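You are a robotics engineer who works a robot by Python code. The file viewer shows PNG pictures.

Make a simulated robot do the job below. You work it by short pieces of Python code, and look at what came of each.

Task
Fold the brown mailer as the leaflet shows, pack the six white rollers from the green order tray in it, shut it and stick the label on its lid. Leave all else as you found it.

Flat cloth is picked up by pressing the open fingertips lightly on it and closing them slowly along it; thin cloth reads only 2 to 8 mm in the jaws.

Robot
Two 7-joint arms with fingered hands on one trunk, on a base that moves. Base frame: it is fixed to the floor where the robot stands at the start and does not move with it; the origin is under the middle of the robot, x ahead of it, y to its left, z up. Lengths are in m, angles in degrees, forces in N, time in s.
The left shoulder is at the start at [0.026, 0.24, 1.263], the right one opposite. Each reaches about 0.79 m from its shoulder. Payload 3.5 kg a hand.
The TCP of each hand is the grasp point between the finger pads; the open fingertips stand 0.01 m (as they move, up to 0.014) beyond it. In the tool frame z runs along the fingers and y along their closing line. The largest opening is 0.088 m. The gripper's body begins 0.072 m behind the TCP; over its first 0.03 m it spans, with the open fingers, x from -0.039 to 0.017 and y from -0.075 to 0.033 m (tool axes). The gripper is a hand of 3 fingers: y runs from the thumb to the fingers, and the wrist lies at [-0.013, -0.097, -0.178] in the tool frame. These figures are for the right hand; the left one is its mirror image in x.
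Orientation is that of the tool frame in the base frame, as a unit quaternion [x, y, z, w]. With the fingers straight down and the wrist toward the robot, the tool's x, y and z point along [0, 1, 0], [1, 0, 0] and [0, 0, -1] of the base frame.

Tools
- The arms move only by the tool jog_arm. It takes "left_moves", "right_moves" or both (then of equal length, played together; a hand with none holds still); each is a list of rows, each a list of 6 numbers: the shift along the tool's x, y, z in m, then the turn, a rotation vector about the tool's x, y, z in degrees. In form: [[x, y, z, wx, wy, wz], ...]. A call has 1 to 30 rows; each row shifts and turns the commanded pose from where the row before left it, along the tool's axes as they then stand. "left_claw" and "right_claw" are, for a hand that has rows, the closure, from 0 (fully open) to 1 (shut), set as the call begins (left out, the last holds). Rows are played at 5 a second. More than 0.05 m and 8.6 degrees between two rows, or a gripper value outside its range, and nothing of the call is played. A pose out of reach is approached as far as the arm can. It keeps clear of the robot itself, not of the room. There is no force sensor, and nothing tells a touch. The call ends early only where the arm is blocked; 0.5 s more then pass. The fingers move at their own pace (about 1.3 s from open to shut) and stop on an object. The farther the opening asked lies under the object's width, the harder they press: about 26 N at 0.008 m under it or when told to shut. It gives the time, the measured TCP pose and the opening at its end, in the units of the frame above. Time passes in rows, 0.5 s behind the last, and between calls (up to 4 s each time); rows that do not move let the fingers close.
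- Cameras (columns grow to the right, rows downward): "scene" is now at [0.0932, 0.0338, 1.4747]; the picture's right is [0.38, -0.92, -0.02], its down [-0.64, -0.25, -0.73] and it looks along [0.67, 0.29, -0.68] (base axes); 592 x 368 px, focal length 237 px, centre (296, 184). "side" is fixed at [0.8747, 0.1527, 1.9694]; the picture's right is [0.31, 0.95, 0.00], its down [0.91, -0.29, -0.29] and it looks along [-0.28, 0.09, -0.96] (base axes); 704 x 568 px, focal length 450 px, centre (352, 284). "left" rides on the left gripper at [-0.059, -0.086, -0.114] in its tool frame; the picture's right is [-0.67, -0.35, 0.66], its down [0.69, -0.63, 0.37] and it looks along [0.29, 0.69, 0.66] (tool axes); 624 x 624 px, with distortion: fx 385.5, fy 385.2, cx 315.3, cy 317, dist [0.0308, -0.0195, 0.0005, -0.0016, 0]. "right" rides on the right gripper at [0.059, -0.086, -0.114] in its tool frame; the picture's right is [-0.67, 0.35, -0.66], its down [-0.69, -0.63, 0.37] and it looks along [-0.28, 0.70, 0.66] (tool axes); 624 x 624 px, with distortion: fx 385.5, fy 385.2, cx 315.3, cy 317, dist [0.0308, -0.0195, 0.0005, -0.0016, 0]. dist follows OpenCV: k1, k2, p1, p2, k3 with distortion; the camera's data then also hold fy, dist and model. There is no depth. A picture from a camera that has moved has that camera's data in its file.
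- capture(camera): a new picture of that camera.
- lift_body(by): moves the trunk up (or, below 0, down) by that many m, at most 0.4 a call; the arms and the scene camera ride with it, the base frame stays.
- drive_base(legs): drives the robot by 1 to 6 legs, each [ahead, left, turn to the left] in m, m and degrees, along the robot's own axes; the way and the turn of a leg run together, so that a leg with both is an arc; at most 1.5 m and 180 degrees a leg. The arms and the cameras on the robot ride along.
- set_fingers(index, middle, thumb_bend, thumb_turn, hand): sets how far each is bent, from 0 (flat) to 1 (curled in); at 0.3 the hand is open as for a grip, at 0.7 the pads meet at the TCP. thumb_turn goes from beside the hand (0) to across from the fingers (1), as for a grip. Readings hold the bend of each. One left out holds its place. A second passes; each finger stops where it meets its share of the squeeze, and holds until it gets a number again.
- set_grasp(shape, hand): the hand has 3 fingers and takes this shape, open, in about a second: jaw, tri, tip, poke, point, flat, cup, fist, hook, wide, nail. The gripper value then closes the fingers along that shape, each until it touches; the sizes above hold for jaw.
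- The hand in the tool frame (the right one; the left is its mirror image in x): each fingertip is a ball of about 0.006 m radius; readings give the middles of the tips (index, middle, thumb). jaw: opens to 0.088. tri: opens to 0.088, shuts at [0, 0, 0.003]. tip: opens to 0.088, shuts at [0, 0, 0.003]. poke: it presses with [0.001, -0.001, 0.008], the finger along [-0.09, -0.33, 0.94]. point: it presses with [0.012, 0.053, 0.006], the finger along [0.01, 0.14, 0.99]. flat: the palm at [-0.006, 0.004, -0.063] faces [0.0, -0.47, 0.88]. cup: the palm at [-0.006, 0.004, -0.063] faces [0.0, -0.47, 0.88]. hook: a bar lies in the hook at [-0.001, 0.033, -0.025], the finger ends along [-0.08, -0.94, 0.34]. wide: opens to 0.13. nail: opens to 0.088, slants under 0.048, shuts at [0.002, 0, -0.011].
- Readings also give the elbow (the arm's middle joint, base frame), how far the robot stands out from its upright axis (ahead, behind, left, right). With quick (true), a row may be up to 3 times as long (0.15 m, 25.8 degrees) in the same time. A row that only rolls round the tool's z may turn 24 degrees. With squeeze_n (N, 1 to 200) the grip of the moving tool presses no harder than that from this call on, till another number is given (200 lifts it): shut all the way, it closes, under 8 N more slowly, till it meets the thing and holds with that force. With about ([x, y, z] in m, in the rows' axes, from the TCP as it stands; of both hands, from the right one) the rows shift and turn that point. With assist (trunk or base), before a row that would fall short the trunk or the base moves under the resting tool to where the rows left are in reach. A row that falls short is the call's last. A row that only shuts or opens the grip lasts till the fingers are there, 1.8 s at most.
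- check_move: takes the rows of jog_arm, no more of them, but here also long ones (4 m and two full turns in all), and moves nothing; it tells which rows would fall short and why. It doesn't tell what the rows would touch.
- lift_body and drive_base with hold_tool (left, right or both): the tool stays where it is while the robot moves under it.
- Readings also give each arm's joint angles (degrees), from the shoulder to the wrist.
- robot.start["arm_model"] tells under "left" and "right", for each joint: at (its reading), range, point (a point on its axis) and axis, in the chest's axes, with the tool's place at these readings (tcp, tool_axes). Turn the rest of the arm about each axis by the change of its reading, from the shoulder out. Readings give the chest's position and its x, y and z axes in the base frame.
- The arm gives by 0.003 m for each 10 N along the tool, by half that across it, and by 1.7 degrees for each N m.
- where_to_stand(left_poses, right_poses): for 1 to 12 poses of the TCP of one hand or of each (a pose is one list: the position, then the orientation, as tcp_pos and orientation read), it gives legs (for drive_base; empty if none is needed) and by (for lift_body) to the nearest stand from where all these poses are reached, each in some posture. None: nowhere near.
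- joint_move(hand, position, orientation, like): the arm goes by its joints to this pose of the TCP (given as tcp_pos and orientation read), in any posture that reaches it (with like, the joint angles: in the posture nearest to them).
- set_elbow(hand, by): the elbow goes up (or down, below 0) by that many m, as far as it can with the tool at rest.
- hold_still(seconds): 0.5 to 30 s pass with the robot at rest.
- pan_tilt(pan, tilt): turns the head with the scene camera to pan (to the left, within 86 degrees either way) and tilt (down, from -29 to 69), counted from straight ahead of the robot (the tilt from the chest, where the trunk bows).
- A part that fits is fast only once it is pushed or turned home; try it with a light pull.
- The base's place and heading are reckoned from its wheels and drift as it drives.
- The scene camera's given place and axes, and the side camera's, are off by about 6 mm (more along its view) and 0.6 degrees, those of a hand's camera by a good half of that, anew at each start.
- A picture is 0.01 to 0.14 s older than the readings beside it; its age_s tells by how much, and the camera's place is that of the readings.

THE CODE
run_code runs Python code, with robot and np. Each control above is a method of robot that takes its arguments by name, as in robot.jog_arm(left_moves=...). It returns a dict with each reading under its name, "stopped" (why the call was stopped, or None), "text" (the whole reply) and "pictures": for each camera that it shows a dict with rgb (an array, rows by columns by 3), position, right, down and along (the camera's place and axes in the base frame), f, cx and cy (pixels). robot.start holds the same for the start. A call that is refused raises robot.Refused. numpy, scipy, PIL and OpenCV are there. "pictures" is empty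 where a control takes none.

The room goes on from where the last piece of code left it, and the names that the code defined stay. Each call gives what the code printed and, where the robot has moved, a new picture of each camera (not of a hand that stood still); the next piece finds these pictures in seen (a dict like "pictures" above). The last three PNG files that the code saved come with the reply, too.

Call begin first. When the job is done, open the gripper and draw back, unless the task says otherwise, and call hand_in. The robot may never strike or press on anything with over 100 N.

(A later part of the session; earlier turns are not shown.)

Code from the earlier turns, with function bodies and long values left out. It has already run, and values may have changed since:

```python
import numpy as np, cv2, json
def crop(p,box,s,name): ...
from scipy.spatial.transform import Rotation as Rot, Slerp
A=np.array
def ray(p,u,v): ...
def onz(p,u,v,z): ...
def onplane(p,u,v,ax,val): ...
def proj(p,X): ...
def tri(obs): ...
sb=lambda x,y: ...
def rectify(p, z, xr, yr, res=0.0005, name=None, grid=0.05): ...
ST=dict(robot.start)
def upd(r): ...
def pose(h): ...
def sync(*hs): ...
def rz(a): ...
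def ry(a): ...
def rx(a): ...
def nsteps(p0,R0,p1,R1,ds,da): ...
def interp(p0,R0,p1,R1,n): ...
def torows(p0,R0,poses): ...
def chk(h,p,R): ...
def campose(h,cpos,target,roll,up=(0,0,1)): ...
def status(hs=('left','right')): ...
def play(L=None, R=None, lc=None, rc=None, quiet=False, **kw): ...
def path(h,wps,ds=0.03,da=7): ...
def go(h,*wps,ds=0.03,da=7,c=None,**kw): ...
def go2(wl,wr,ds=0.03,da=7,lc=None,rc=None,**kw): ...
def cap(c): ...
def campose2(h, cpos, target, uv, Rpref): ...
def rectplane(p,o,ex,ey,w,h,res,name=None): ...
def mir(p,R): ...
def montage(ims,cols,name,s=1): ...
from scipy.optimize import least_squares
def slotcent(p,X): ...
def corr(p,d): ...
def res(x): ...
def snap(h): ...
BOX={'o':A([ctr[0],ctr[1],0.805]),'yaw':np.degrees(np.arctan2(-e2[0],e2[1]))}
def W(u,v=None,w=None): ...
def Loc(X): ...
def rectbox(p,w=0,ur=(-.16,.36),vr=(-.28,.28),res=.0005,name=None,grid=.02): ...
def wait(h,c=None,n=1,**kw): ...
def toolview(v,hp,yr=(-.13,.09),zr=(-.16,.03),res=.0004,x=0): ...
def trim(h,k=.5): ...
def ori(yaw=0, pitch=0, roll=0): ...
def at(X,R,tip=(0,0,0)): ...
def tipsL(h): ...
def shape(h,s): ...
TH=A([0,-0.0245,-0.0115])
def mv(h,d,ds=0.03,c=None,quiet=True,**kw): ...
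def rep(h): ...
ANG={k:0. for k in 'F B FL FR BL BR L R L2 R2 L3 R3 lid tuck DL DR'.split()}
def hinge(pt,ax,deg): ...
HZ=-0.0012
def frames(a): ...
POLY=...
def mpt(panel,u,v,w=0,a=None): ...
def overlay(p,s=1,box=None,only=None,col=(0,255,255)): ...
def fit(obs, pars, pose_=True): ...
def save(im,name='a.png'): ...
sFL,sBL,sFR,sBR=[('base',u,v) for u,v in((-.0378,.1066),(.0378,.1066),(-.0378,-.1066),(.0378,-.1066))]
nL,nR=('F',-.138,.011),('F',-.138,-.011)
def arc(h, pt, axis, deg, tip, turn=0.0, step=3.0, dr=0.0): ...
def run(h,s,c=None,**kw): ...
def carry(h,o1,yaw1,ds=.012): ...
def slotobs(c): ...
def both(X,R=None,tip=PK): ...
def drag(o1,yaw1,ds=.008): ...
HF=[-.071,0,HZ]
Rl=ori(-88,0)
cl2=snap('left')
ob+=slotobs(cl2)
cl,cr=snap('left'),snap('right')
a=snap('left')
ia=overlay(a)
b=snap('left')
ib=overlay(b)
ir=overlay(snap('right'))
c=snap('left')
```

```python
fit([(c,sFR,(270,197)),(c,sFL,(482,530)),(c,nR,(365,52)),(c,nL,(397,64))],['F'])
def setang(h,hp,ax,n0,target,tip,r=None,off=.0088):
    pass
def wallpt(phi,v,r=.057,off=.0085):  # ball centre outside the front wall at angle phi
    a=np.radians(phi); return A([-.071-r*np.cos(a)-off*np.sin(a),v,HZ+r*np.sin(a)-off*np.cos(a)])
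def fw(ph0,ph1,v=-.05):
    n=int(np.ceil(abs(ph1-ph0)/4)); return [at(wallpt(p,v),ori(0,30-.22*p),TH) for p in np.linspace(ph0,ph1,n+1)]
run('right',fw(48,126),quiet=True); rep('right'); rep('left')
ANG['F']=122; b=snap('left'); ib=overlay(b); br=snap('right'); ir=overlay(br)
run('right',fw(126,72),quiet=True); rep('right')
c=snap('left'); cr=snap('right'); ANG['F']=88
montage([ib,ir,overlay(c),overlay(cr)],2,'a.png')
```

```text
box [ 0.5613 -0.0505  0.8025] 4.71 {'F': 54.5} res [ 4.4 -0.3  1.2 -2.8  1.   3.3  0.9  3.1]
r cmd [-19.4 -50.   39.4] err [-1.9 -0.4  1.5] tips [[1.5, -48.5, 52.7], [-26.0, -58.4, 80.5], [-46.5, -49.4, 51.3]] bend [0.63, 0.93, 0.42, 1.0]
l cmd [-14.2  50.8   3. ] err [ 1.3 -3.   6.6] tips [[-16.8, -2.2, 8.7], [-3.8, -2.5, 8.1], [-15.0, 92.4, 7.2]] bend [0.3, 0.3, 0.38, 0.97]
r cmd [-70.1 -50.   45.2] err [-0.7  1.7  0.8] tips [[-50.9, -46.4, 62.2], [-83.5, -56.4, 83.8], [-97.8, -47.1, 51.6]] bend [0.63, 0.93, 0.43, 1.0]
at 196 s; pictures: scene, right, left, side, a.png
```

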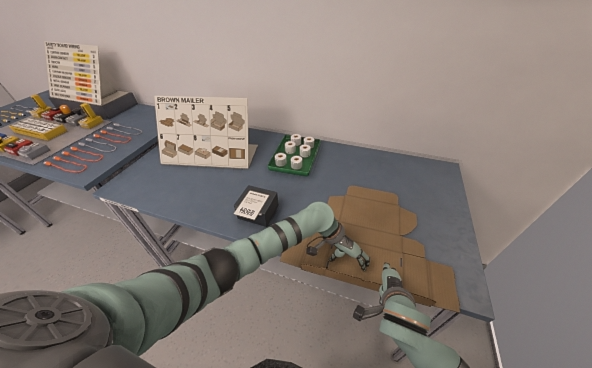

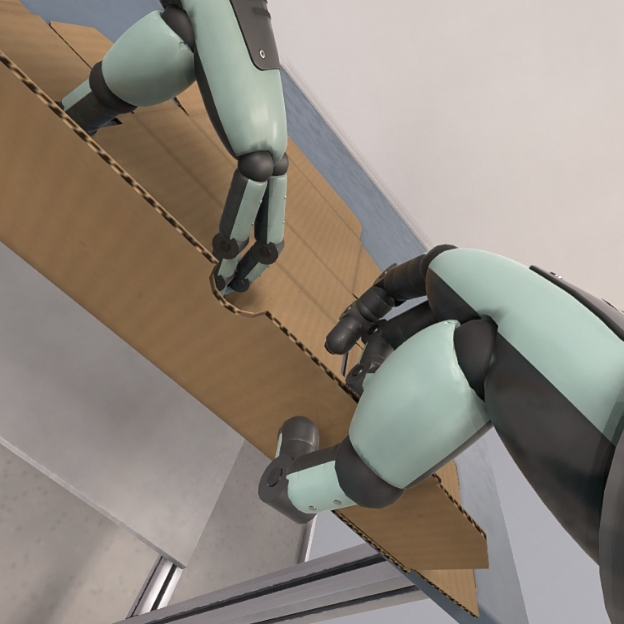

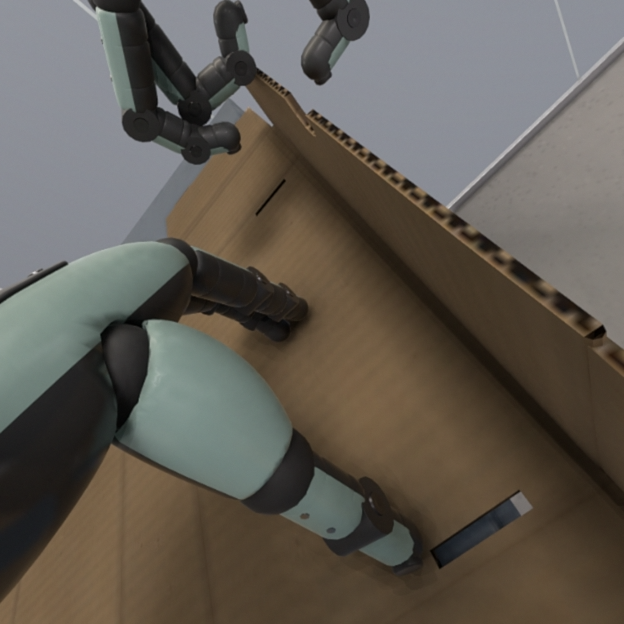

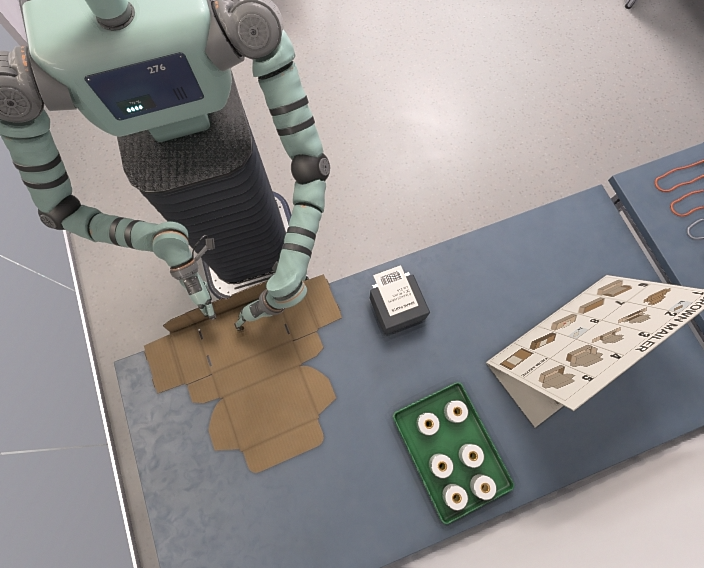

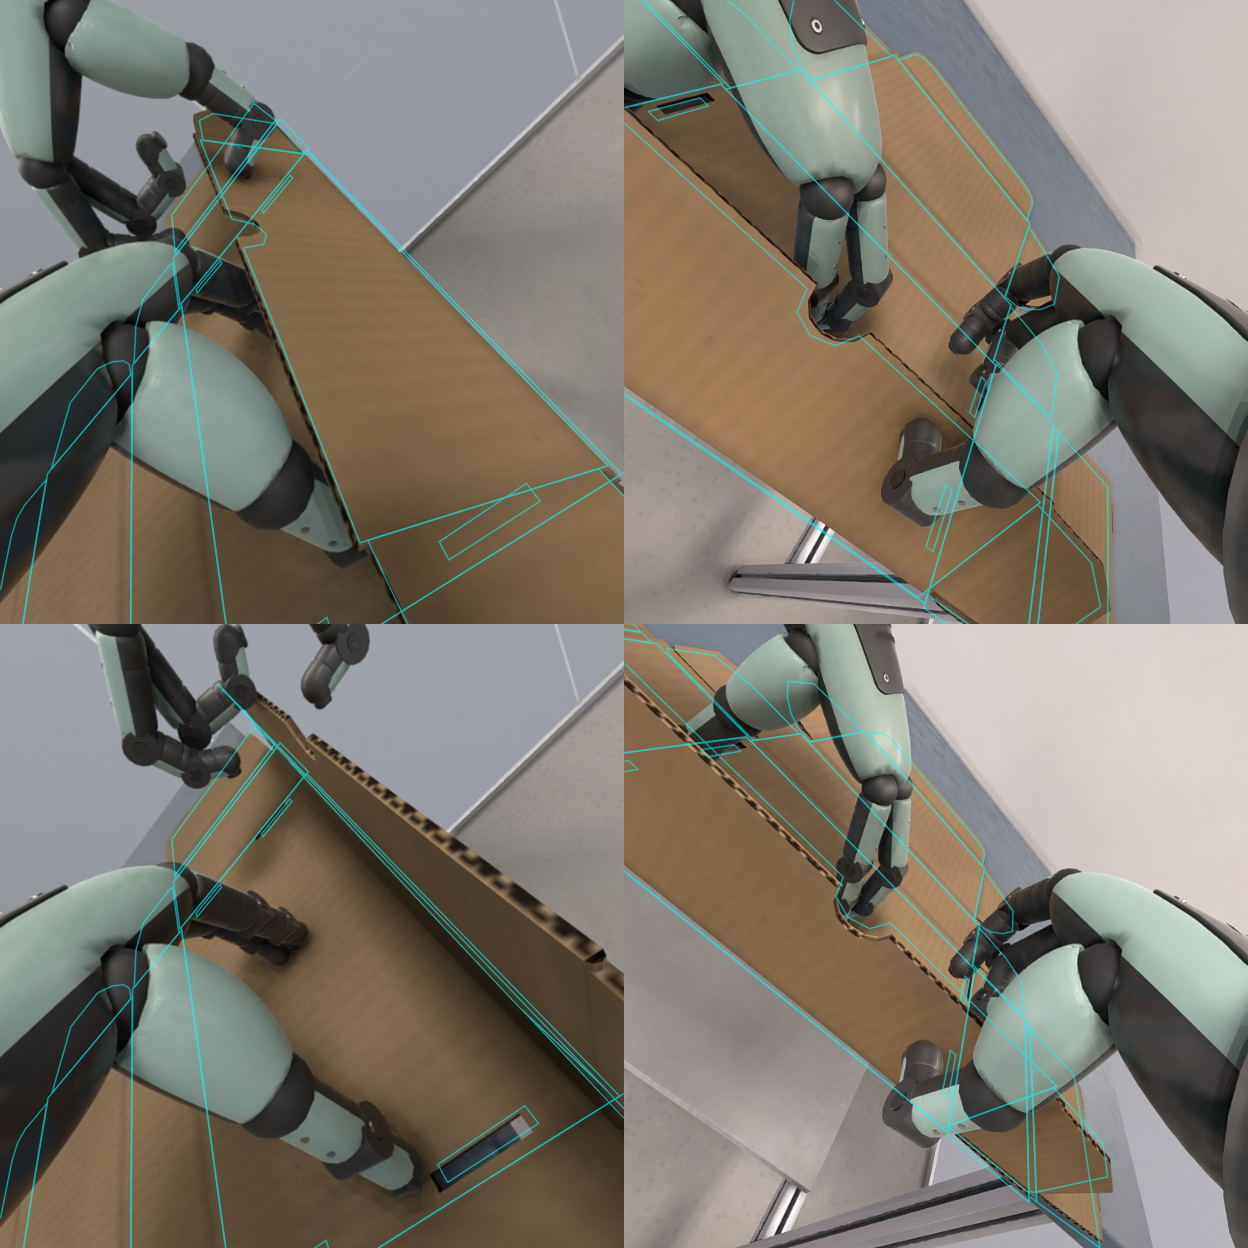

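```python
fit([(c,sFR,(270,197)),(c,sFL,(482,530)),(c,('F',-.138,.110),(588,338)),(c,nL,(307,115))],['F'])
mv('left',[0,0,.014]); go('left',at([0.002,0.05,0.017],Rl),quiet=True); go('left',at([0.002,0.05,0.0045],Rl),ds=.004,quiet=True); rep('left')
def fw(ph0,ph1,v=-.05):
    n=int(np.ceil(abs(ph1-ph0)/4)); return [at(wallpt(p,v),ori(0,22-.13*p),TH) for p in np.linspace(ph0,ph1,n+1)]
run('right',fw(72,135),quiet=True); rep('right'); rep('left')
ANG['F']=131; b=snap('left'); ib=overlay(b); br=snap('right'); ir=overlay(br)
run('right',fw(135,80),quiet=True); rep('right')
c=snap('left'); cr=snap('right'); ANG['F']=88
montage([ib,ir,overlay(c),overlay(cr)],2,'a.png')
```

```text
box [ 0.5642 -0.0489  0.8025] 5.35 {'F': 78.7} res [ 2.   2.2 -0.7 -2.6  0.3  0.3  2.6  3.1]
l cmd [ 2.  50.   4.5] err [-0.4  0.4  5.2] tips [[-2.9, 0.5, 8.6], [10.4, 0.1, 8.0], [1.0, 100.1, 7.6]] bend [0.3, 0.3, 0.3, 0.97]
r cmd [-11.4 -50.   35.6] err [-2.8 -0.9  1.4] tips [[8.2, -49.0, 49.5], [-20.1, -59.0, 76.4], [-40.2, -49.6, 46.1]] bend [0.63, 0.93, 0.42, 1.0]
l cmd [ 2.  50.   4.5] err [-0.  -1.7  4. ] tips [[-2.5, -1.6, 7.6], [12.5, -2.4, 6.3], [1.2, 98.1, 6.2]] bend [0.3, 0.29, 0.35, 0.97]
r cmd [-63.  -50.   47.1] err [-0.1 -0.2 -0.6] tips [[-42.3, -48.3, 61.7], [-73.8, -58.2, 84.9], [-89.2, -49.6, 53.3]] bend [0.63, 0.93, 0.42, 1.0]
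at 206 s; pictures: scene, right, left, side, a.png
```

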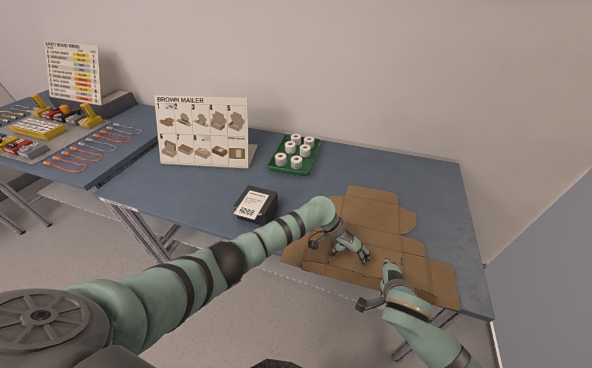

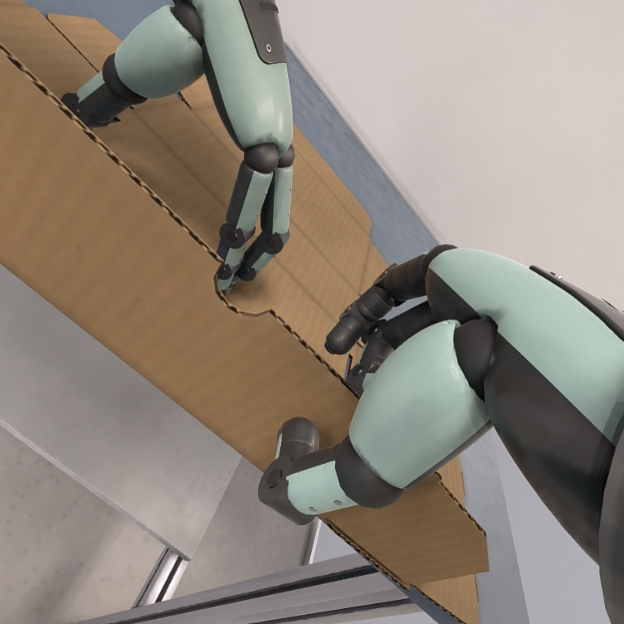

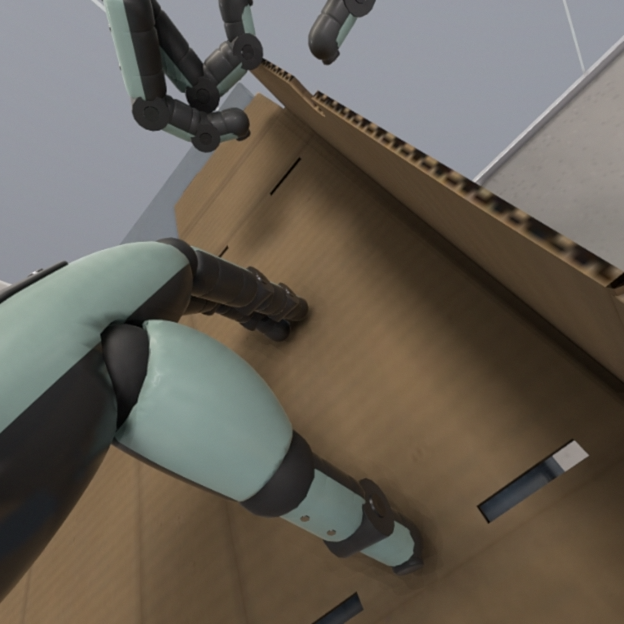

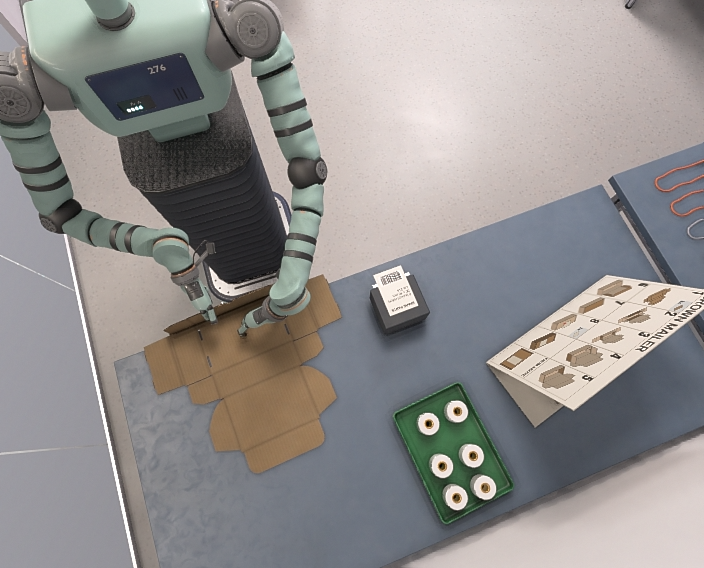

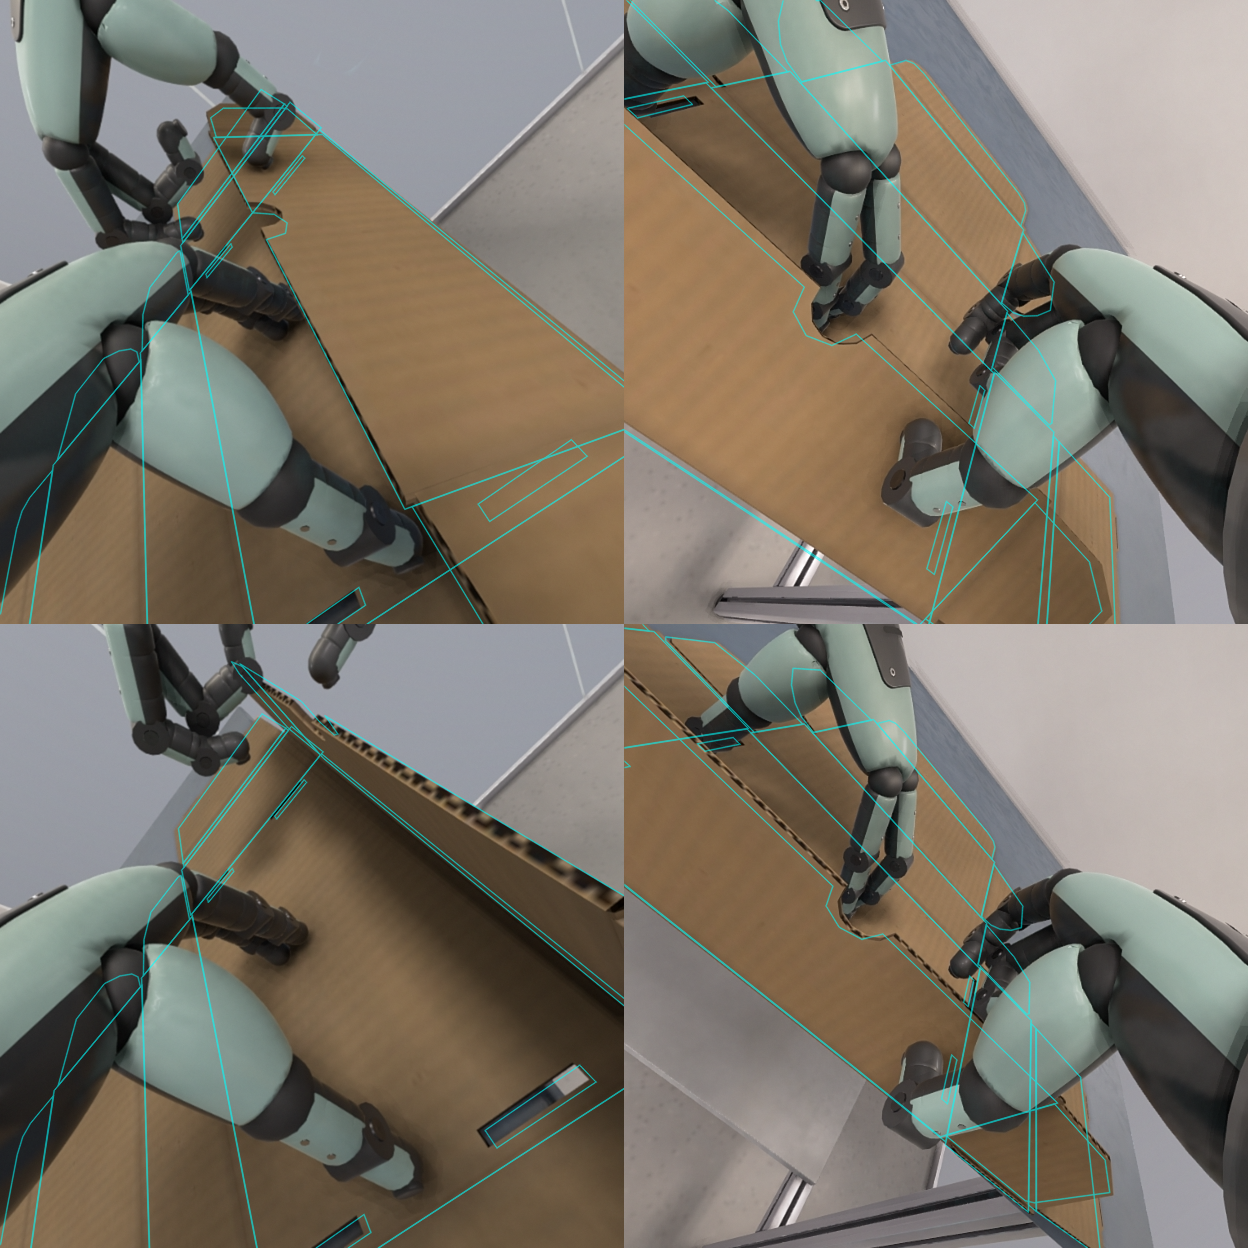

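```python
fit([(c,sFR,(285,177)),(c,sFL,(533,481)),(c,('F',-.138,.110),(612,289)),(c,nL,(312,98))],['F'])
mv('right',[0,0,.05]); go('right',at([-0.10,-0.12,0.14],ori(10,0))); trim('right')
# ---- hand model (right hand, tool frame)
def chain(ix,mi,th,thx=(0.004,0.002,0.001,0.0)):
    I=[(0.007,0.025,-0.068)]+[(x,*p) for x,p in zip((0.006,0.005,0.004),ix)]
    M=[(-0.011,0.025,-0.068)]+[(x,*p) for x,p in zip((-0.011,-0.010,-0.009),mi)]
    T=[(x,*p) for x,p in zip(thx,th)]
    return A(I+M+T)
MC=[(.025,-.025),(.0,-.027),(-.003,-.040)]
SH={'jaw0':chain([(.041,-.026),(.048,-.009),(.049,.002)],[(.051,-.034),(.053,-.011),(.0495,.003)],[(-.022,-.08),(-.04,-.043),(-.051,-.0136),(-.0505,.001)]),
 'jaw.5':chain([(.039,-.026),(.035,-.006),(.028,.004)],[(.044,-.031),(.037,-.007),(.0285,.003)],[(-.025,-.08),(-.036,-.043),(-.038,-.012),(-.0286,.003)]),
 'jaw1':chain([(.019,-.024),(.012,-.006),(.006,.003)],[(.028,-.027),(.015,-.007),(.006,.003)],[(-.025,-.08),(-.028,-.04),(-.017,-.012),(-.007,.003)]),
 'poke':chain([(.013,-.024),(.006,-.006),(0,.002)],MC,[(-.026,-.079),(-.039,-.042),(-.018,-.018),(-.002,-.034)]),
 'point':chain([(.040,-.028),(.049,-.010),(.052,0)],MC,[(-.025,-.079),(-.015,-.04),(.010,-.018),(.026,-.023)],(.006,.012,.015,.015)),
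 'nail':chain([(.046,-.035),(.035,-.015),(.024,-.010)],MC,[(-.025,-.08),(-.040,-.044),(-.047,-.017),(-.0245,-.0115)]),
 'hook':chain([(.053,-.036),(.042,-.016),(.028,-.014)],[(.054,-.036),(.046,-.013),(.031,-.009)],[(-.03,-.082),(0,-.06),(.028,-.043),(.040,-.035)],(.012,.033,.04,.042)),
 'flat':chain([(.060,-.046),(.074,-.031),(.082,-.021)],[(.062,-.046),(.080,-.027),(.09,-.0155)],[(-.03,-.082),(0,-.06),(.034,-.047),(.048,-.040)],(.012,.03,.033,.034))}
SH['poke'][3,0]=.002; SH['nail'][3,0]=.001; SH['point'][1:4,0]=(.009,.01,.011)
def joints(sh):
    if isinstance(sh,np.ndarray): return sh
    if isinstance(sh,str): return SH[sh]
    c=sh
    return SH['jaw0']+(SH['jaw.5']-SH['jaw0'])*c*2 if c<.5 else SH['jaw.5']+(SH['jaw1']-SH['jaw.5'])*(c-.5)*2
def spheres(sh,h):
    J=joints(sh); P=[];Rr_=[];N=[]
    def seg(a,b,r0,r1,name,n=4,last=None):
        for t in np.linspace(0,1,n): P.append(A(a)+(A(b)-A(a))*t);Rr_.append(r0+(r1-r0)*t);N.append(last if(last and t==1) else name)
    for o,nm in((0,'index'),(4,'middle')):
        seg(J[o],J[o+1],.0075,.007,nm,6);seg(J[o+1],J[o+2],.007,.0062,nm);seg(J[o+2],J[o+3],.0062,.006,nm,2,nm+'tip')
    seg(J[8],J[9],.014,.010,'thenar',5);seg((J[8]+J[9])/2,(J[8]+J[9])/2,.015,.015,'thenar',1);seg(J[9],J[10],.009,.0075,'thumb',5);seg(J[10],J[11],.0075,.006,'thumb',3,'thumbtip')
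    for x in(-.010,.005): seg((x,.016,-.074),(x,-.045,-.112),.011,.016,'palm',7)
    seg((-.008,-.066,-.135),(-.013,-.097,-.178),.036,.042,'wrist',4)
    seg((.059,-.088,-.116),(.066,-.105,-.135),.017,.018,'cam',3);seg((.02,-.06,-.13),(.059,-.095,-.125),.008,.008,'cam',3)
    P=A(P)
    if h=='left': P[:,0]*=-1
    return P,A(Rr_),N
from matplotlib.path import Path as MP
```

```text
box [ 0.5659 -0.0493  0.8025] 6.08 {'F': 89.7} res [ 1.3  1.4 -0.7 -1.1 -0.  -0.2  3.   2.5]
right p [ 0.4778 -0.1777  0.9434] err mm [-1.4  1.5  0.9] rot [-0.1 -0.1  0.1] w 0.036 J [21.6, 34.6, -33.7, 123.4, 51.6, -100.5, 67.5]
Traceback (most recent call last):
  File "code41", line 38, in <module>
    from matplotlib.path import Path as MP
ModuleNotFoundError: No module named 'matplotlib'
at 208 s; pictures: scene, right, left, side
```

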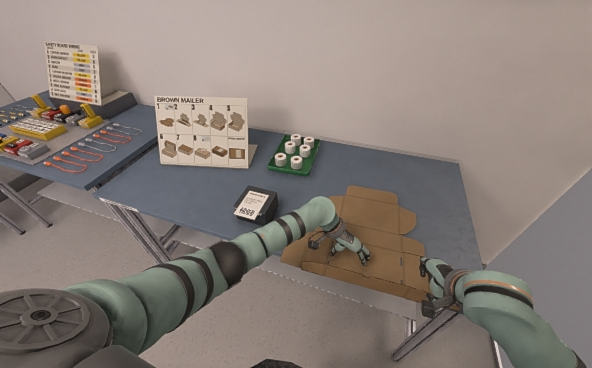

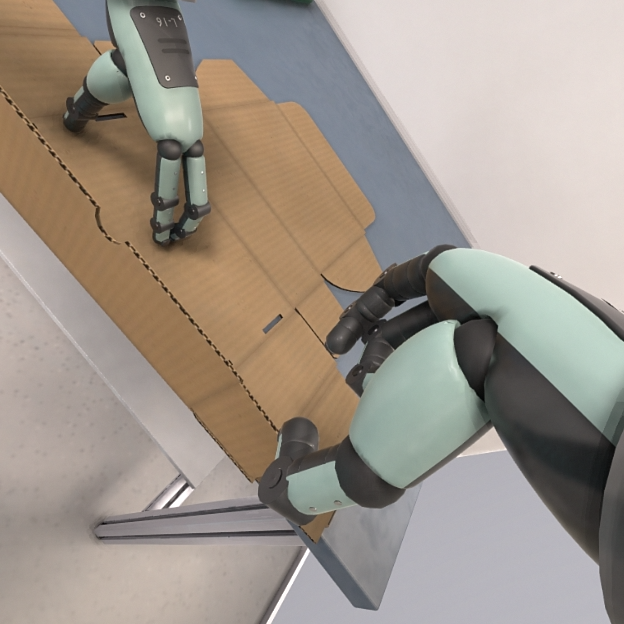

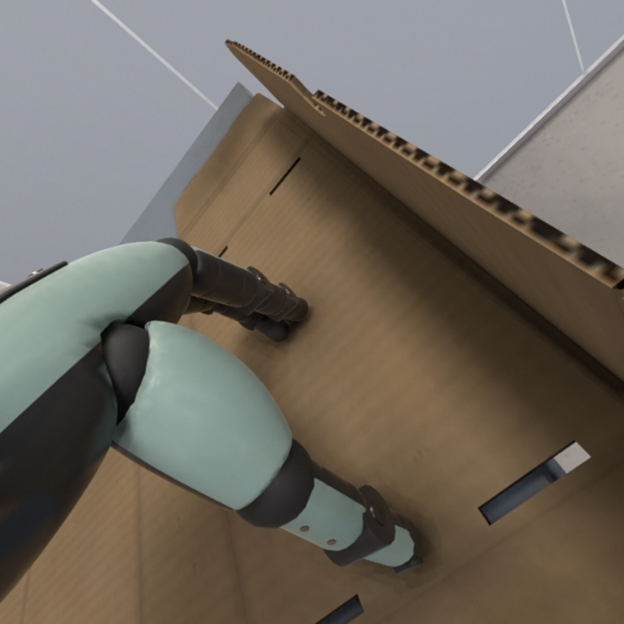

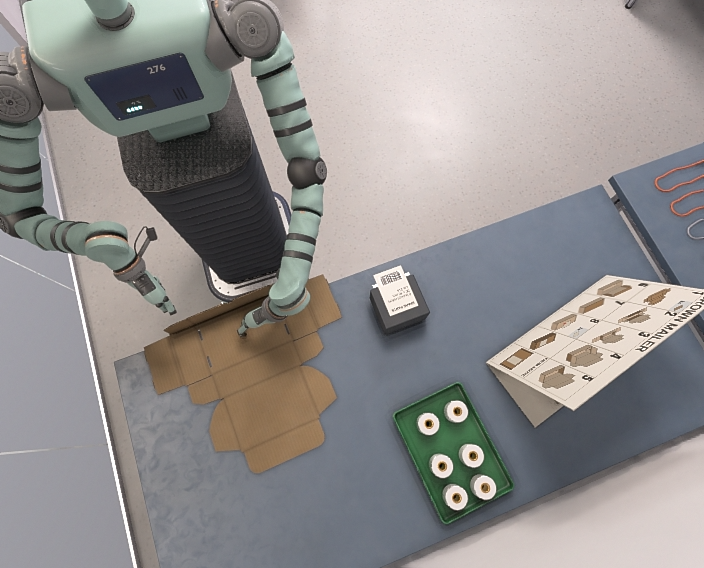

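```python
def polydist(P2,poly):
    a=A(poly); b=np.roll(a,-1,0); d=b-a; w=P2[:,None]-a[None]
    t=np.clip((w*d).sum(2)/(d*d).sum(1),0,1); dist=np.linalg.norm(w-t[...,None]*d,axis=2).min(1)
    y=P2[:,1:2]; cond=(a[None,:,1]>y)!=(b[None,:,1]>y)
    xi=a[None,:,0]+(y-a[None,:,1])*d[None,:,0]/np.where(abs(d[:,1])<1e-12,1e-12,d[:,1])[None]
    ins=(cond&(P2[:,0:1]<xi)).sum(1)%2==1
    return np.where(ins,0,dist)
TE={'p':A([0.5247,-0.05]),'yaw':2.96}   # table front edge
def tabledist(X):
    n=A([np.cos(np.radians(TE['yaw'])),np.sin(np.radians(TE['yaw']))]); q=X[:,:2]-TE['p']; du=-(q@n); dv=-(q@A([-n[1],n[0]]))-0.336; dz=X[:,2]-0.800
    D=np.stack([du,dv,dz],1); return np.linalg.norm(np.maximum(D,0),axis=1)+np.minimum(D.max(1),0)
def handpts(h,ps,sh):
    P,r,N=spheres(sh,h); return ps[0]+ps[1].apply(P),r,N
def dists(h,ps,sh,a=None,Tb=None):
    X,r,N=handpts(h,ps,sh); Xl=Loc(X); T=frames(a or ANG); out={}
    for k,pl_ in POLY.items():
        Ti=np.linalg.inv(T[k] if Tb is None else Tb@T[k]); q=Xl@Ti[:3,:3].T+Ti[:3,3]
        out[k]=np.hypot(polydist(q[:,:2],pl_[0]),np.maximum(abs(q[:,2]+.00125)-.00125,0))-r
    out['table']=tabledist(X)-r
    return out,N
def clear(h,ps,sh,a=None,Tb=None,n=4,skip=()):
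    D,N=dists(h,ps,sh,a,Tb); best={}
    for k,d in D.items():
        for nm,x in zip(N,d):
            if (nm,k) in skip or nm in skip: continue
            best[(nm,k)]=min(best.get((nm,k),9),x)
    return ' '.join('%s-%s:%.0f'%(*k,x*1000) for k,x in sorted(best.items(),key=lambda t:t[1])[:n])
def handhand(pl_,sl,pr_,sr):
    X,r,N=handpts('left',pl_,sl); Y,q,M=handpts('right',pr_,sr); D=np.linalg.norm(X[:,None]-Y[None],axis=2)-r[:,None]-q[None]
    i,j=np.unravel_index(D.argmin(),D.shape); return '%s/%s:%.0f'%(N[i],M[j],D.min()*1000)
AM=robot.start['arm_model']
def chest(): return A(ST['chest position']),A(ST['chest axes']).T
def fk(h,q,ch=None):
    m=AM[h]; R=np.eye(3); t=np.zeros(3); pts=[];axs=[]
    for i in range(7):
        ax=A(m['axis'][i]); pt=A(m['point'][i]); pts.append(R@pt+t); axs.append(R@ax)
        Ri=cv2.Rodrigues(ax/np.linalg.norm(ax)*np.radians(q[i]-m['at'][i]))[0]; t=t+R@(pt-Ri@pt); R=R@Ri
    cp,cR=ch or chest()
    return cp+cR@(R@A(m['tcp'])+t),cR@R@A(m['tool_axes']).T,cp+A(pts)@cR.T,A(axs)@cR.T
def ik(h,ps,q0=None,ch=None,it=60):
    q=A(q0 if q0 is not None else ST[h+'_joint angles'],float); rg=A(AM[h]['range']); Rt=ps[1].as_matrix()
    for _ in range(it):
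        p,R,pts,axs=fk(h,q,ch); e=np.r_[ps[0]-p,0.3*cv2.Rodrigues(Rt@R.T)[0].ravel()]
        if np.linalg.norm(e)<3e-4: break
        J=np.r_[np.cross(axs,p-pts).T,0.3*axs.T]
        mid=rg.mean(1); hw=(rg[:,1]-rg[:,0])/2; w=np.clip(1-(abs(q-mid)/hw)**6,.02,1)
        dq=w*(J.T@np.linalg.solve((J*w)@J.T+1e-4*np.eye(6),e)); dq*=min(1,.25/abs(dq).max())
        q=np.clip(q+np.degrees(dq),rg[:,0]+6,rg[:,1]-6)
    return q,np.linalg.norm(e),pts[3]
for h in('left','right'):
    p,R,pts,_=fk(h,ST[h+'_joint angles']); print(p-pose(h)[0],np.degrees((Rot.from_matrix(R)*pose(h)[1].inv()).magnitude()),pts[3],ST[h+'_elbow'])
def drawhand(im,cam,h,ps,sh,s=1,col=(255,0,255)):
    X,r,N=handpts(h,ps,sh); d=(X-cam['position'])@cam['along']; uv=proj(cam,X)
    for x,dd,rr in zip(uv,d,r):
        if dd>.03 and abs(x).max()<2000: cv2.circle(im,tuple((x*s).astype(int)),int(rr/dd*cam['f']*s),col,1)
    return im
cr=snap('right'); sd=snap('side')
montage([drawhand(overlay(cr),cr,'left',pose('left'),0),drawhand(drawhand(overlay(sd,3),sd,'left',pose('left'),0,3),sd,'right',pose('right'),'nail',3)[600:1300,200:1100]],2,'a.png')
```

```text
[-0.0007  0.0007  0.002 ] 0.16119789352894992 [0.3106 0.2195 1.0513] [0.3065, 0.2216, 1.052]
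[-0.0022 -0.0001  0.0009] 0.1370737513623126 [ 0.2175 -0.4305  1.0301] [0.2175, -0.4282, 1.0319]
at 209 s; pictures: a.png
```

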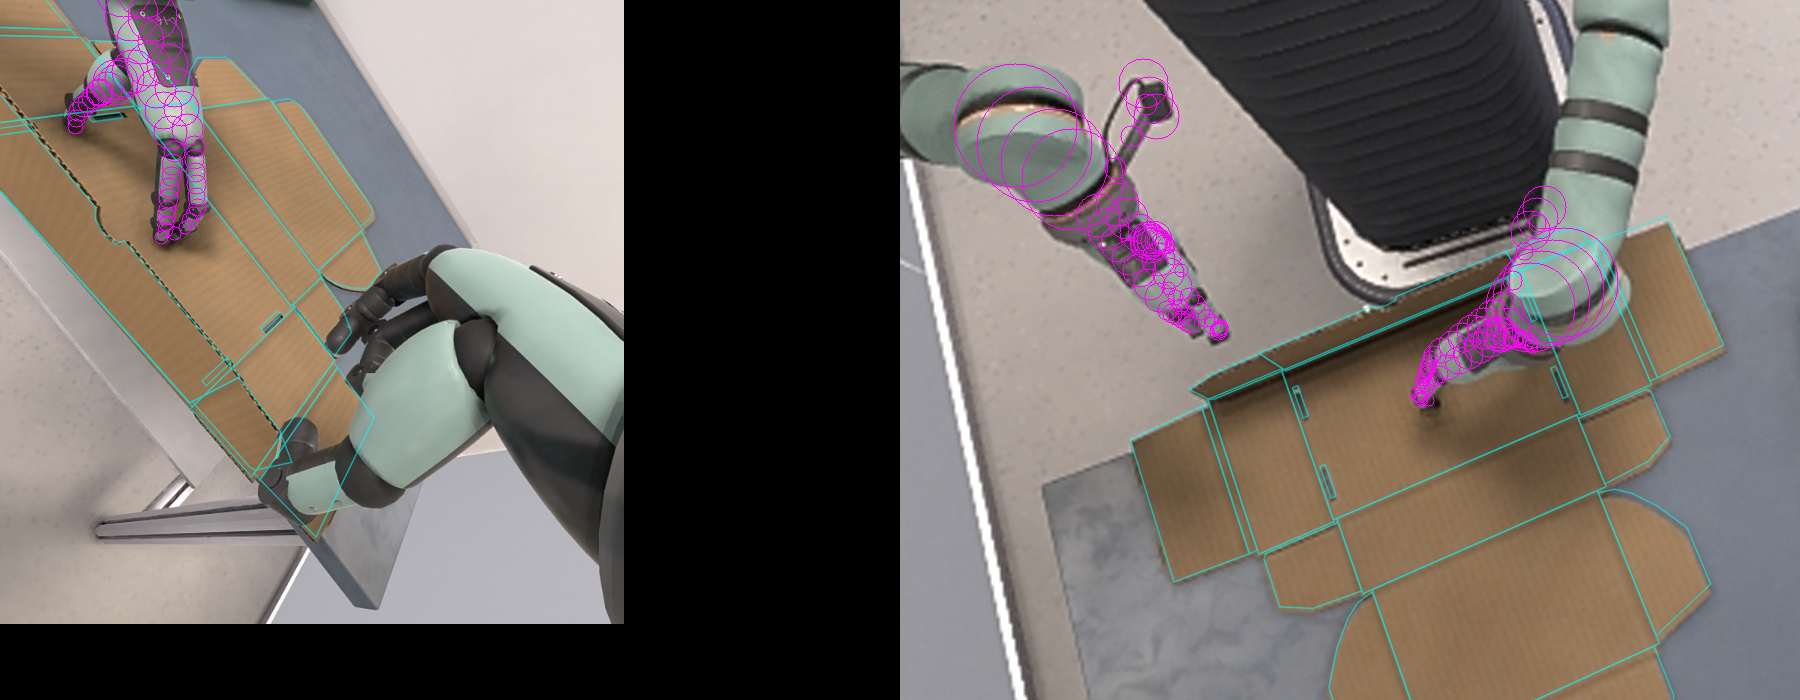

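```python
RS=Rot.from_matrix(A([[0,0,1],[1,0,0],[0,1,0.]]).T)
def sideR(rho,tau,psi): return rz(BOX['yaw'])*rz(psi)*rx(-tau)*ry(rho)*RS   # rho: y tips down, tau: z tips down, psi: z swings toward the robot
def contactpose(h,R,sh,panel,u,v,a,side=-1,tips=(3,7),Tb=None):
    # pose whose nearest fingertip ball touches the panel's outer (side=-1) or inner (+1) face at flat coordinates u,v
    T=frames(a)[panel]; T=T if Tb is None else Tb@T
    J=joints(sh)[list(tips)]*([-1,1,1] if h=='left' else 1); n=rz(BOX['yaw']).apply(T[:3,2])*side
    d=R.apply(J); k=(d@n).argmin(); m=d.mean(0); m=m+n*((d[k]-m)@n)
    X=W((T@A([u,v,0.006 if side>0 else -0.0085,1]))[:3]); return X-m,R
import itertools
def minclear(h,ps,sh,a,Tb=None,free=('indextip','middletip'),on=('lid','B','DR','DL')):
    D,N=dists(h,ps,sh,a,Tb); N=A(N); m=9
    for k,d in D.items():
        d=d.copy()
        if k in on: d[np.isin(N,free)]=9
        big=np.isin(N,['wrist','cam','palm']); d[big]-=.006
        m=min(m,d.min())
    return m
for phi,lid in((15,0),(45,8),(75,10),(100,12),(131,14)):
    a=dict(ANG,B=phi,lid=lid); out=[]
    for sh in(.5,.8,'hook'):
        for rho,tau,psi in itertools.product((-15,0,15,30,45,60,75),(0,10,20,30),(-15,0,15,30)):
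            ps=contactpose('right',sideR(rho,tau,psi),sh,'lid',.171,-.095,a); m=minclear('right',ps,sh,a)
            out.append((m,str(sh),rho,tau,psi))
    out.sort(reverse=True); print(phi,[(round(o[0]*1000,1),)+o[1:] for o in out[:14]])
```

```text
15 [(np.float64(-2.1), '0.8', 75, 10, 0), (np.float64(-2.1), '0.8', 75, 10, -15), (np.float64(-3.8), '0.8', 60, 10, -15), (np.float64(-3.8), '0.8', 60, 10, 0), (np.float64(-3.9), '0.8', 45, 10, -15), (np.float64(-4.0), '0.8', 45, 10, 0), (np.float64(-4.5), '0.5', 75, 0, 0), (np.float64(-4.5), '0.5', 75, 0, -15), (np.float64(-4.8), '0.8', 30, 10, 0), (np.float64(-5.7), '0.8', 30, 10, -15), (np.float64(-5.8), '0.5', 75, 30, 0), (np.float64(-5.8), 'hook', 75, 30, 15), (np.float64(-6.0), '0.5', 75, 20, 0), (np.float64(-6.0), '0.5', 60, 30, 15)]
45 [(np.float64(9.2), '0.5', 15, 0, 30), (np.float64(8.0), '0.5', 0, 0, 30), (np.float64(7.2), '0.8', 60, 0, 0), (np.float64(7.1), '0.8', 15, 0, 15), (np.float64(7.1), '0.5', 30, 0, 30), (np.float64(6.4), '0.5', 0, 0, 15), (np.float64(6.1), '0.8', 0, 0, 15), (np.float64(5.9), '0.8', 30, 0, 15), (np.float64(5.9), '0.8', 45, 0, 0), (np.float64(5.5), '0.5', 45, 0, 30), (np.float64(5.3), '0.8', 60, 0, -15), (np.float64(5.3), '0.5', -15, 10, 30), (np.float64(5.1), '0.8', 30, 0, 0), (np.float64(5.1), '0.8', 15, 0, 0)]
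75 [(np.float64(10.7), '0.5', 0, 0, 30), (np.float64(10.3), '0.5', 0, 10, 30), (np.float64(9.7), '0.5', -15, 10, 30), (np.float64(9.1), '0.5', -15, 20, 30), (np.float64(8.8), '0.5', 0, 0, 15), (np.float64(8.7), 'hook', 60, 0, 30), (np.float64(8.3), '0.8', 0, 0, 15), (np.float64(8.2), '0.5', 15, 0, 15), (np.float64(8.1), '0.5', 30, 0, 15), (np.float64(7.7), '0.8', -15, 0, 15), (np.float64(7.5), '0.5', 15, 0, 30), (np.float64(7.5), '0.5', -15, 0, 30), (np.float64(7.4), '0.5', -15, 0, 15), (np.float64(7.4), '0.8', -15, 10, 15)]
100 [(np.float64(11.0), '0.5', -15, 10, 30), (np.float64(10.9), '0.5', 0, 0, 30), (np.float64(10.3), '0.5', -15, 0, 30), (np.float64(10.0), '0.5', -15, 0, 15), (np.float64(9.7), '0.8', -15, 0, 15), (np.float64(9.5), 'hook', 30, 10, 30), (np.float64(9.4), '0.5', 0, 0, 15), (np.float64(9.1), 'hook', 45, 30, 30), (np.float64(8.7), 'hook', 30, 20, 30), (np.float64(8.5), 'hook', 30, 0, 30), (np.float64(8.3), '0.5', -15, 10, 15), (np.float64(7.9), '0.5', 0, 10, 15), (np.float64(7.8), 'hook', 45, 20, 30), (np.float64(7.3), '0.8', 0, 0, 0)]
131 [(np.float64(11.4), 'hook', -15, 30, 30), (np.float64(11.3), 'hook', -15, 20, 30), (np.float64(9.6), 'hook', 0, 30, 15), (np.float64(9.3), 'hook', 0, 30, 30), (np.float64(8.8), 'hook', 0, 20, 30), (np.float64(8.2), 'hook', 0, 10, 30), (np.float64(7.6), 'hook', 0, 0, 30), (np.float64(7.2), 'hook', -15, 10, 30), (np.float64(6.8), 'hook', 15, 30, 15), (np.float64(6.8), 'hook', 15, 30, 30), (np.float64(5.9), 'hook', 15, 20, 15), (np.float64(5.8), 'hook', 15, 20, 30), (np.float64(5.4), 'hook', 0, 20, 15), (np.float64(5.2), '0.5', 45, 30, 30)]
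at 209 s; pictures: none, as the robot has not moved
```

```python
BOXreal=dict(o=BOX['o'].copy(),yaw=BOX['yaw'])
BOX['o']=A([0.625,-0.25,0.8025]); BOX['yaw']=-17
cp,cR=chest(); CH=(cp+A([0.11-0.065,-0.19+0.04,0]),cR)
def lidang(phi): return min(phi,24+.17*(phi-24) if phi>24 else phi)*.35
for sh,sched in((.55,[(0,60,0,10),(30,45,0,15),(60,25,5,22),(90,10,10,28),(110,10,15,30),(131,15,25,30)]),('hook',[(0,70,0,20),(30,60,0,25),(60,50,5,30),(90,30,10,30),(110,15,20,30),(131,0,25,30)])):
    q=A([10,20,-20,100,0,-60,60.])
    for phi,rho,tau,psi in sched:
        a=dict(ANG,B=phi,lid=lidang(phi)); ps=contactpose('right',sideR(rho,tau,psi),sh,'lid',.171,-.093,a)
        q,e,el=ik('right',ps,q,CH,200)
        print(sh,phi,clear('right',ps,sh,a,n=4,skip=[('indextip','lid'),('middletip','lid')]),'| ik',q.round(),round(e,4),el.round(2))
BOX.update(o=BOXreal['o'].copy(),yaw=BOXreal['yaw'])
```

```text
0.55 0 index-DR:-1 palm-DR:3 index-lid:5 indextip-DR:6 | ik [ 52.  16.  50.   8.  59. -71.  53.] 0.0592 [ 0.38 -0.47  1.07]
0.55 30 palm-DR:3 middletip-DR:5 indextip-DR:6 index-lid:8 | ik [ 55.  17.  77.   8.  42. -78.  36.] 0.0293 [ 0.39 -0.47  1.09]
0.55 60 middletip-DR:3 indextip-DR:6 palm-DR:9 index-lid:10 | ik [ 164.  141.  118.    8.  158. -158.   59.] 1.1578 [ 0.1  -0.7   1.19]
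0.55 90 thenar-DR:-2 middletip-DR:3 thumb-DR:8 indextip-DR:8 | ik [ 164.  141.  119.    8.  158. -158.   42.] 1.132 [ 0.1  -0.7   1.19]
0.55 110 thenar-DR:-10 thumb-DR:-9 middletip-DR:3 middle-lid:10 | ik [ 164.  141.  117.    8.  158. -158.   32.] 1.1023 [ 0.1  -0.7   1.19]
0.55 131 thumb-DR:-7 thumbtip-DR:-5 middletip-DR:2 thumbtip-lid:5 | ik [ 164.  141.  115.    8.  158. -158.   20.] 1.0734 [ 0.1  -0.7   1.19]
hook 0 palm-DR:-8 thumb-DR:-7 index-DR:-5 thumb-lid:-4 | ik [ 55.  15.  63.   9.  41. -84.  65.] 0.0862 [ 0.39 -0.46  1.09]
hook 30 palm-DR:-9 thumb-DR:-9 thenar-DR:-7 indextip-DR:5 | ik [ 58.  17.  75.   9.  34. -91.  57.] 0.0548 [ 0.4  -0.46  1.1 ]
hook 60 thenar-DR:-11 palm-DR:2 middletip-DR:5 indextip-DR:8 | ik [ 61.  19.  79.   8.  31. -91.  45.] 0.0074 [ 0.41 -0.48  1.13]
hook 90 thenar-DR:3 middletip-DR:5 indextip-DR:10 middle-lid:11 | ik [ -60.  141.  104.    8.  158. -158.  -11.] 0.8514 [ 0.28 -0.62  1.43]
hook 110 middletip-DR:5 middle-lid:11 thenar-DR:11 indextip-DR:11 | ik [ -60.  141.  104.    8.  158. -158.  -30.] 0.87 [ 0.29 -0.62  1.43]
hook 131 middletip-DR:5 middle-lid:9 indextip-DR:12 middle-DR:14 | ik [ -60.  141.  105.    8.  158. -158.  -44.] 0.8911 [ 0.28 -0.62  1.43]
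at 209 s; pictures: none, as the robot has not moved
```

```python
mv('left',[0,0,.10]); go('left',at([-0.10,0.12,0.14],ori(-10,0)))
r=upd(robot.lift_body(by=-0.06)); print(r['chest position'],r['chest axes'],r['left_tcp_pos'],r['stands out'],r['stopped']); sync()
go2([at([-0.10,0.12,0.14],ori(-10,0))],[at([-0.10,-0.12,0.14],ori(10,0))])
r=upd(robot.lift_body(by=-0.04,hold_tool='both')); print(r['text'])
def ik(h,ps,q0=None,ch=None,wq=.0002):
    rg=A(AM[h]['range']); lo,hi=rg[:,0]+6,rg[:,1]-6; q0=np.clip(A(q0 if q0 is not None else ST[h+'_joint angles'],float),lo+.1,hi-.1); Rt=ps[1].as_matrix()
    def f(q):
        p,R,pts,axs=fk(h,q,ch); return np.r_[ps[0]-p,0.3*cv2.Rodrigues(Rt@R.T)[0].ravel(),wq*np.radians(q-q0)]
    def jac(q):
        p,R,pts,axs=fk(h,q,ch); return np.r_[-np.cross(axs,p-pts).T,-0.3*axs.T,wq*np.eye(7)]*np.pi/180
    s=least_squares(f,q0,jac,bounds=(lo,hi),max_nfev=60,x_scale=30); return s.x,np.linalg.norm(s.fun[:6]),fk(h,s.x,ch)[2][3]
```

```text
left p [0.4528 0.0604 0.9438] err mm [-1.   1.   1.3] rot [-0.4 -0.1  0.2] w 0.0873 J [14.6, 15.4, -31.8, 125.2, 38.6, -117.6, 75.2]
[0.0631, -0.0425, 1.204] [[0.9964, 0.004, -0.085], [-0.004, 1.0, 0.0003], [0.085, 0.0, 0.9964]] [0.4532, 0.0599, 0.8838] [0.466, 0.262, 0.365, 0.453] None
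left p [0.4538 0.059  0.9407] err mm [ 0.  -0.4 -1.8] rot [ 0.   0.3 -0.4] w 0.0873 J [21.2, 9.8, -27.0, 133.0, 53.3, -141.9, 85.0]
right p [ 0.4813 -0.179   0.944 ] err mm [2.1 0.2 1.5] rot [ 0.1  0.1 -0.1] w 0.036 J [26.9, 31.4, -25.4, 131.2, 65.5, -120.5, 75.2]
t: 216.9
left_tcp_pos: [0.4527, 0.059, 0.9423]
left_orientation: [0.733, 0.68, 0.0, -0.002]
left_grip_width: 0.0873
left_shape: jaw
left_bend: [0.3, 0.3, 0.3, 0.97]
left_fingertips: [[-0.0044, 0.0499, 0.0018], [0.009, 0.0503, 0.0036], [-0.0008, -0.0498, 0.0014]]
left_joint angles: [23.6, -6.0, -19.3, 137.3, 59.4, -164.3, 85.7]
left_elbow: [0.2183, 0.1472, 0.8781]
right_tcp_pos: [0.4801, -0.1788, 0.9435]
right_orientation: [0.602, 0.798, 0.0, 0.0]
right_grip_width: 0.036
right_shape: nail
right_bend: [0.63, 0.93, 0.42, 1.0]
right_fingertips: [[0.0019, 0.0233, -0.0108], [-0.0081, -0.0029, -0.0397], [0.0006, -0.0243, -0.0119]]
right_joint angles: [34.0, 33.0, -22.6, 136.2, 79.3, -133.8, 87.4]
right_elbow: [0.2859, -0.416, 0.9447]
trunk travel left (down, up): [-0.238, 0.216]
robot x, y, heading: [0.0655, -0.0406, 0.2]
stands out: [0.468, 0.262, 0.305, 0.449]
chest position: [0.0742, -0.0414, 1.1625]
chest axes: [[0.992, 0.0041, -0.1261], [-0.004, 1.0, 0.0004], [0.1261, 0.0001, 0.992]]
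head pan, tilt: [22.6, 41.1]
at 217 s; pictures: scene, right, left, side
```

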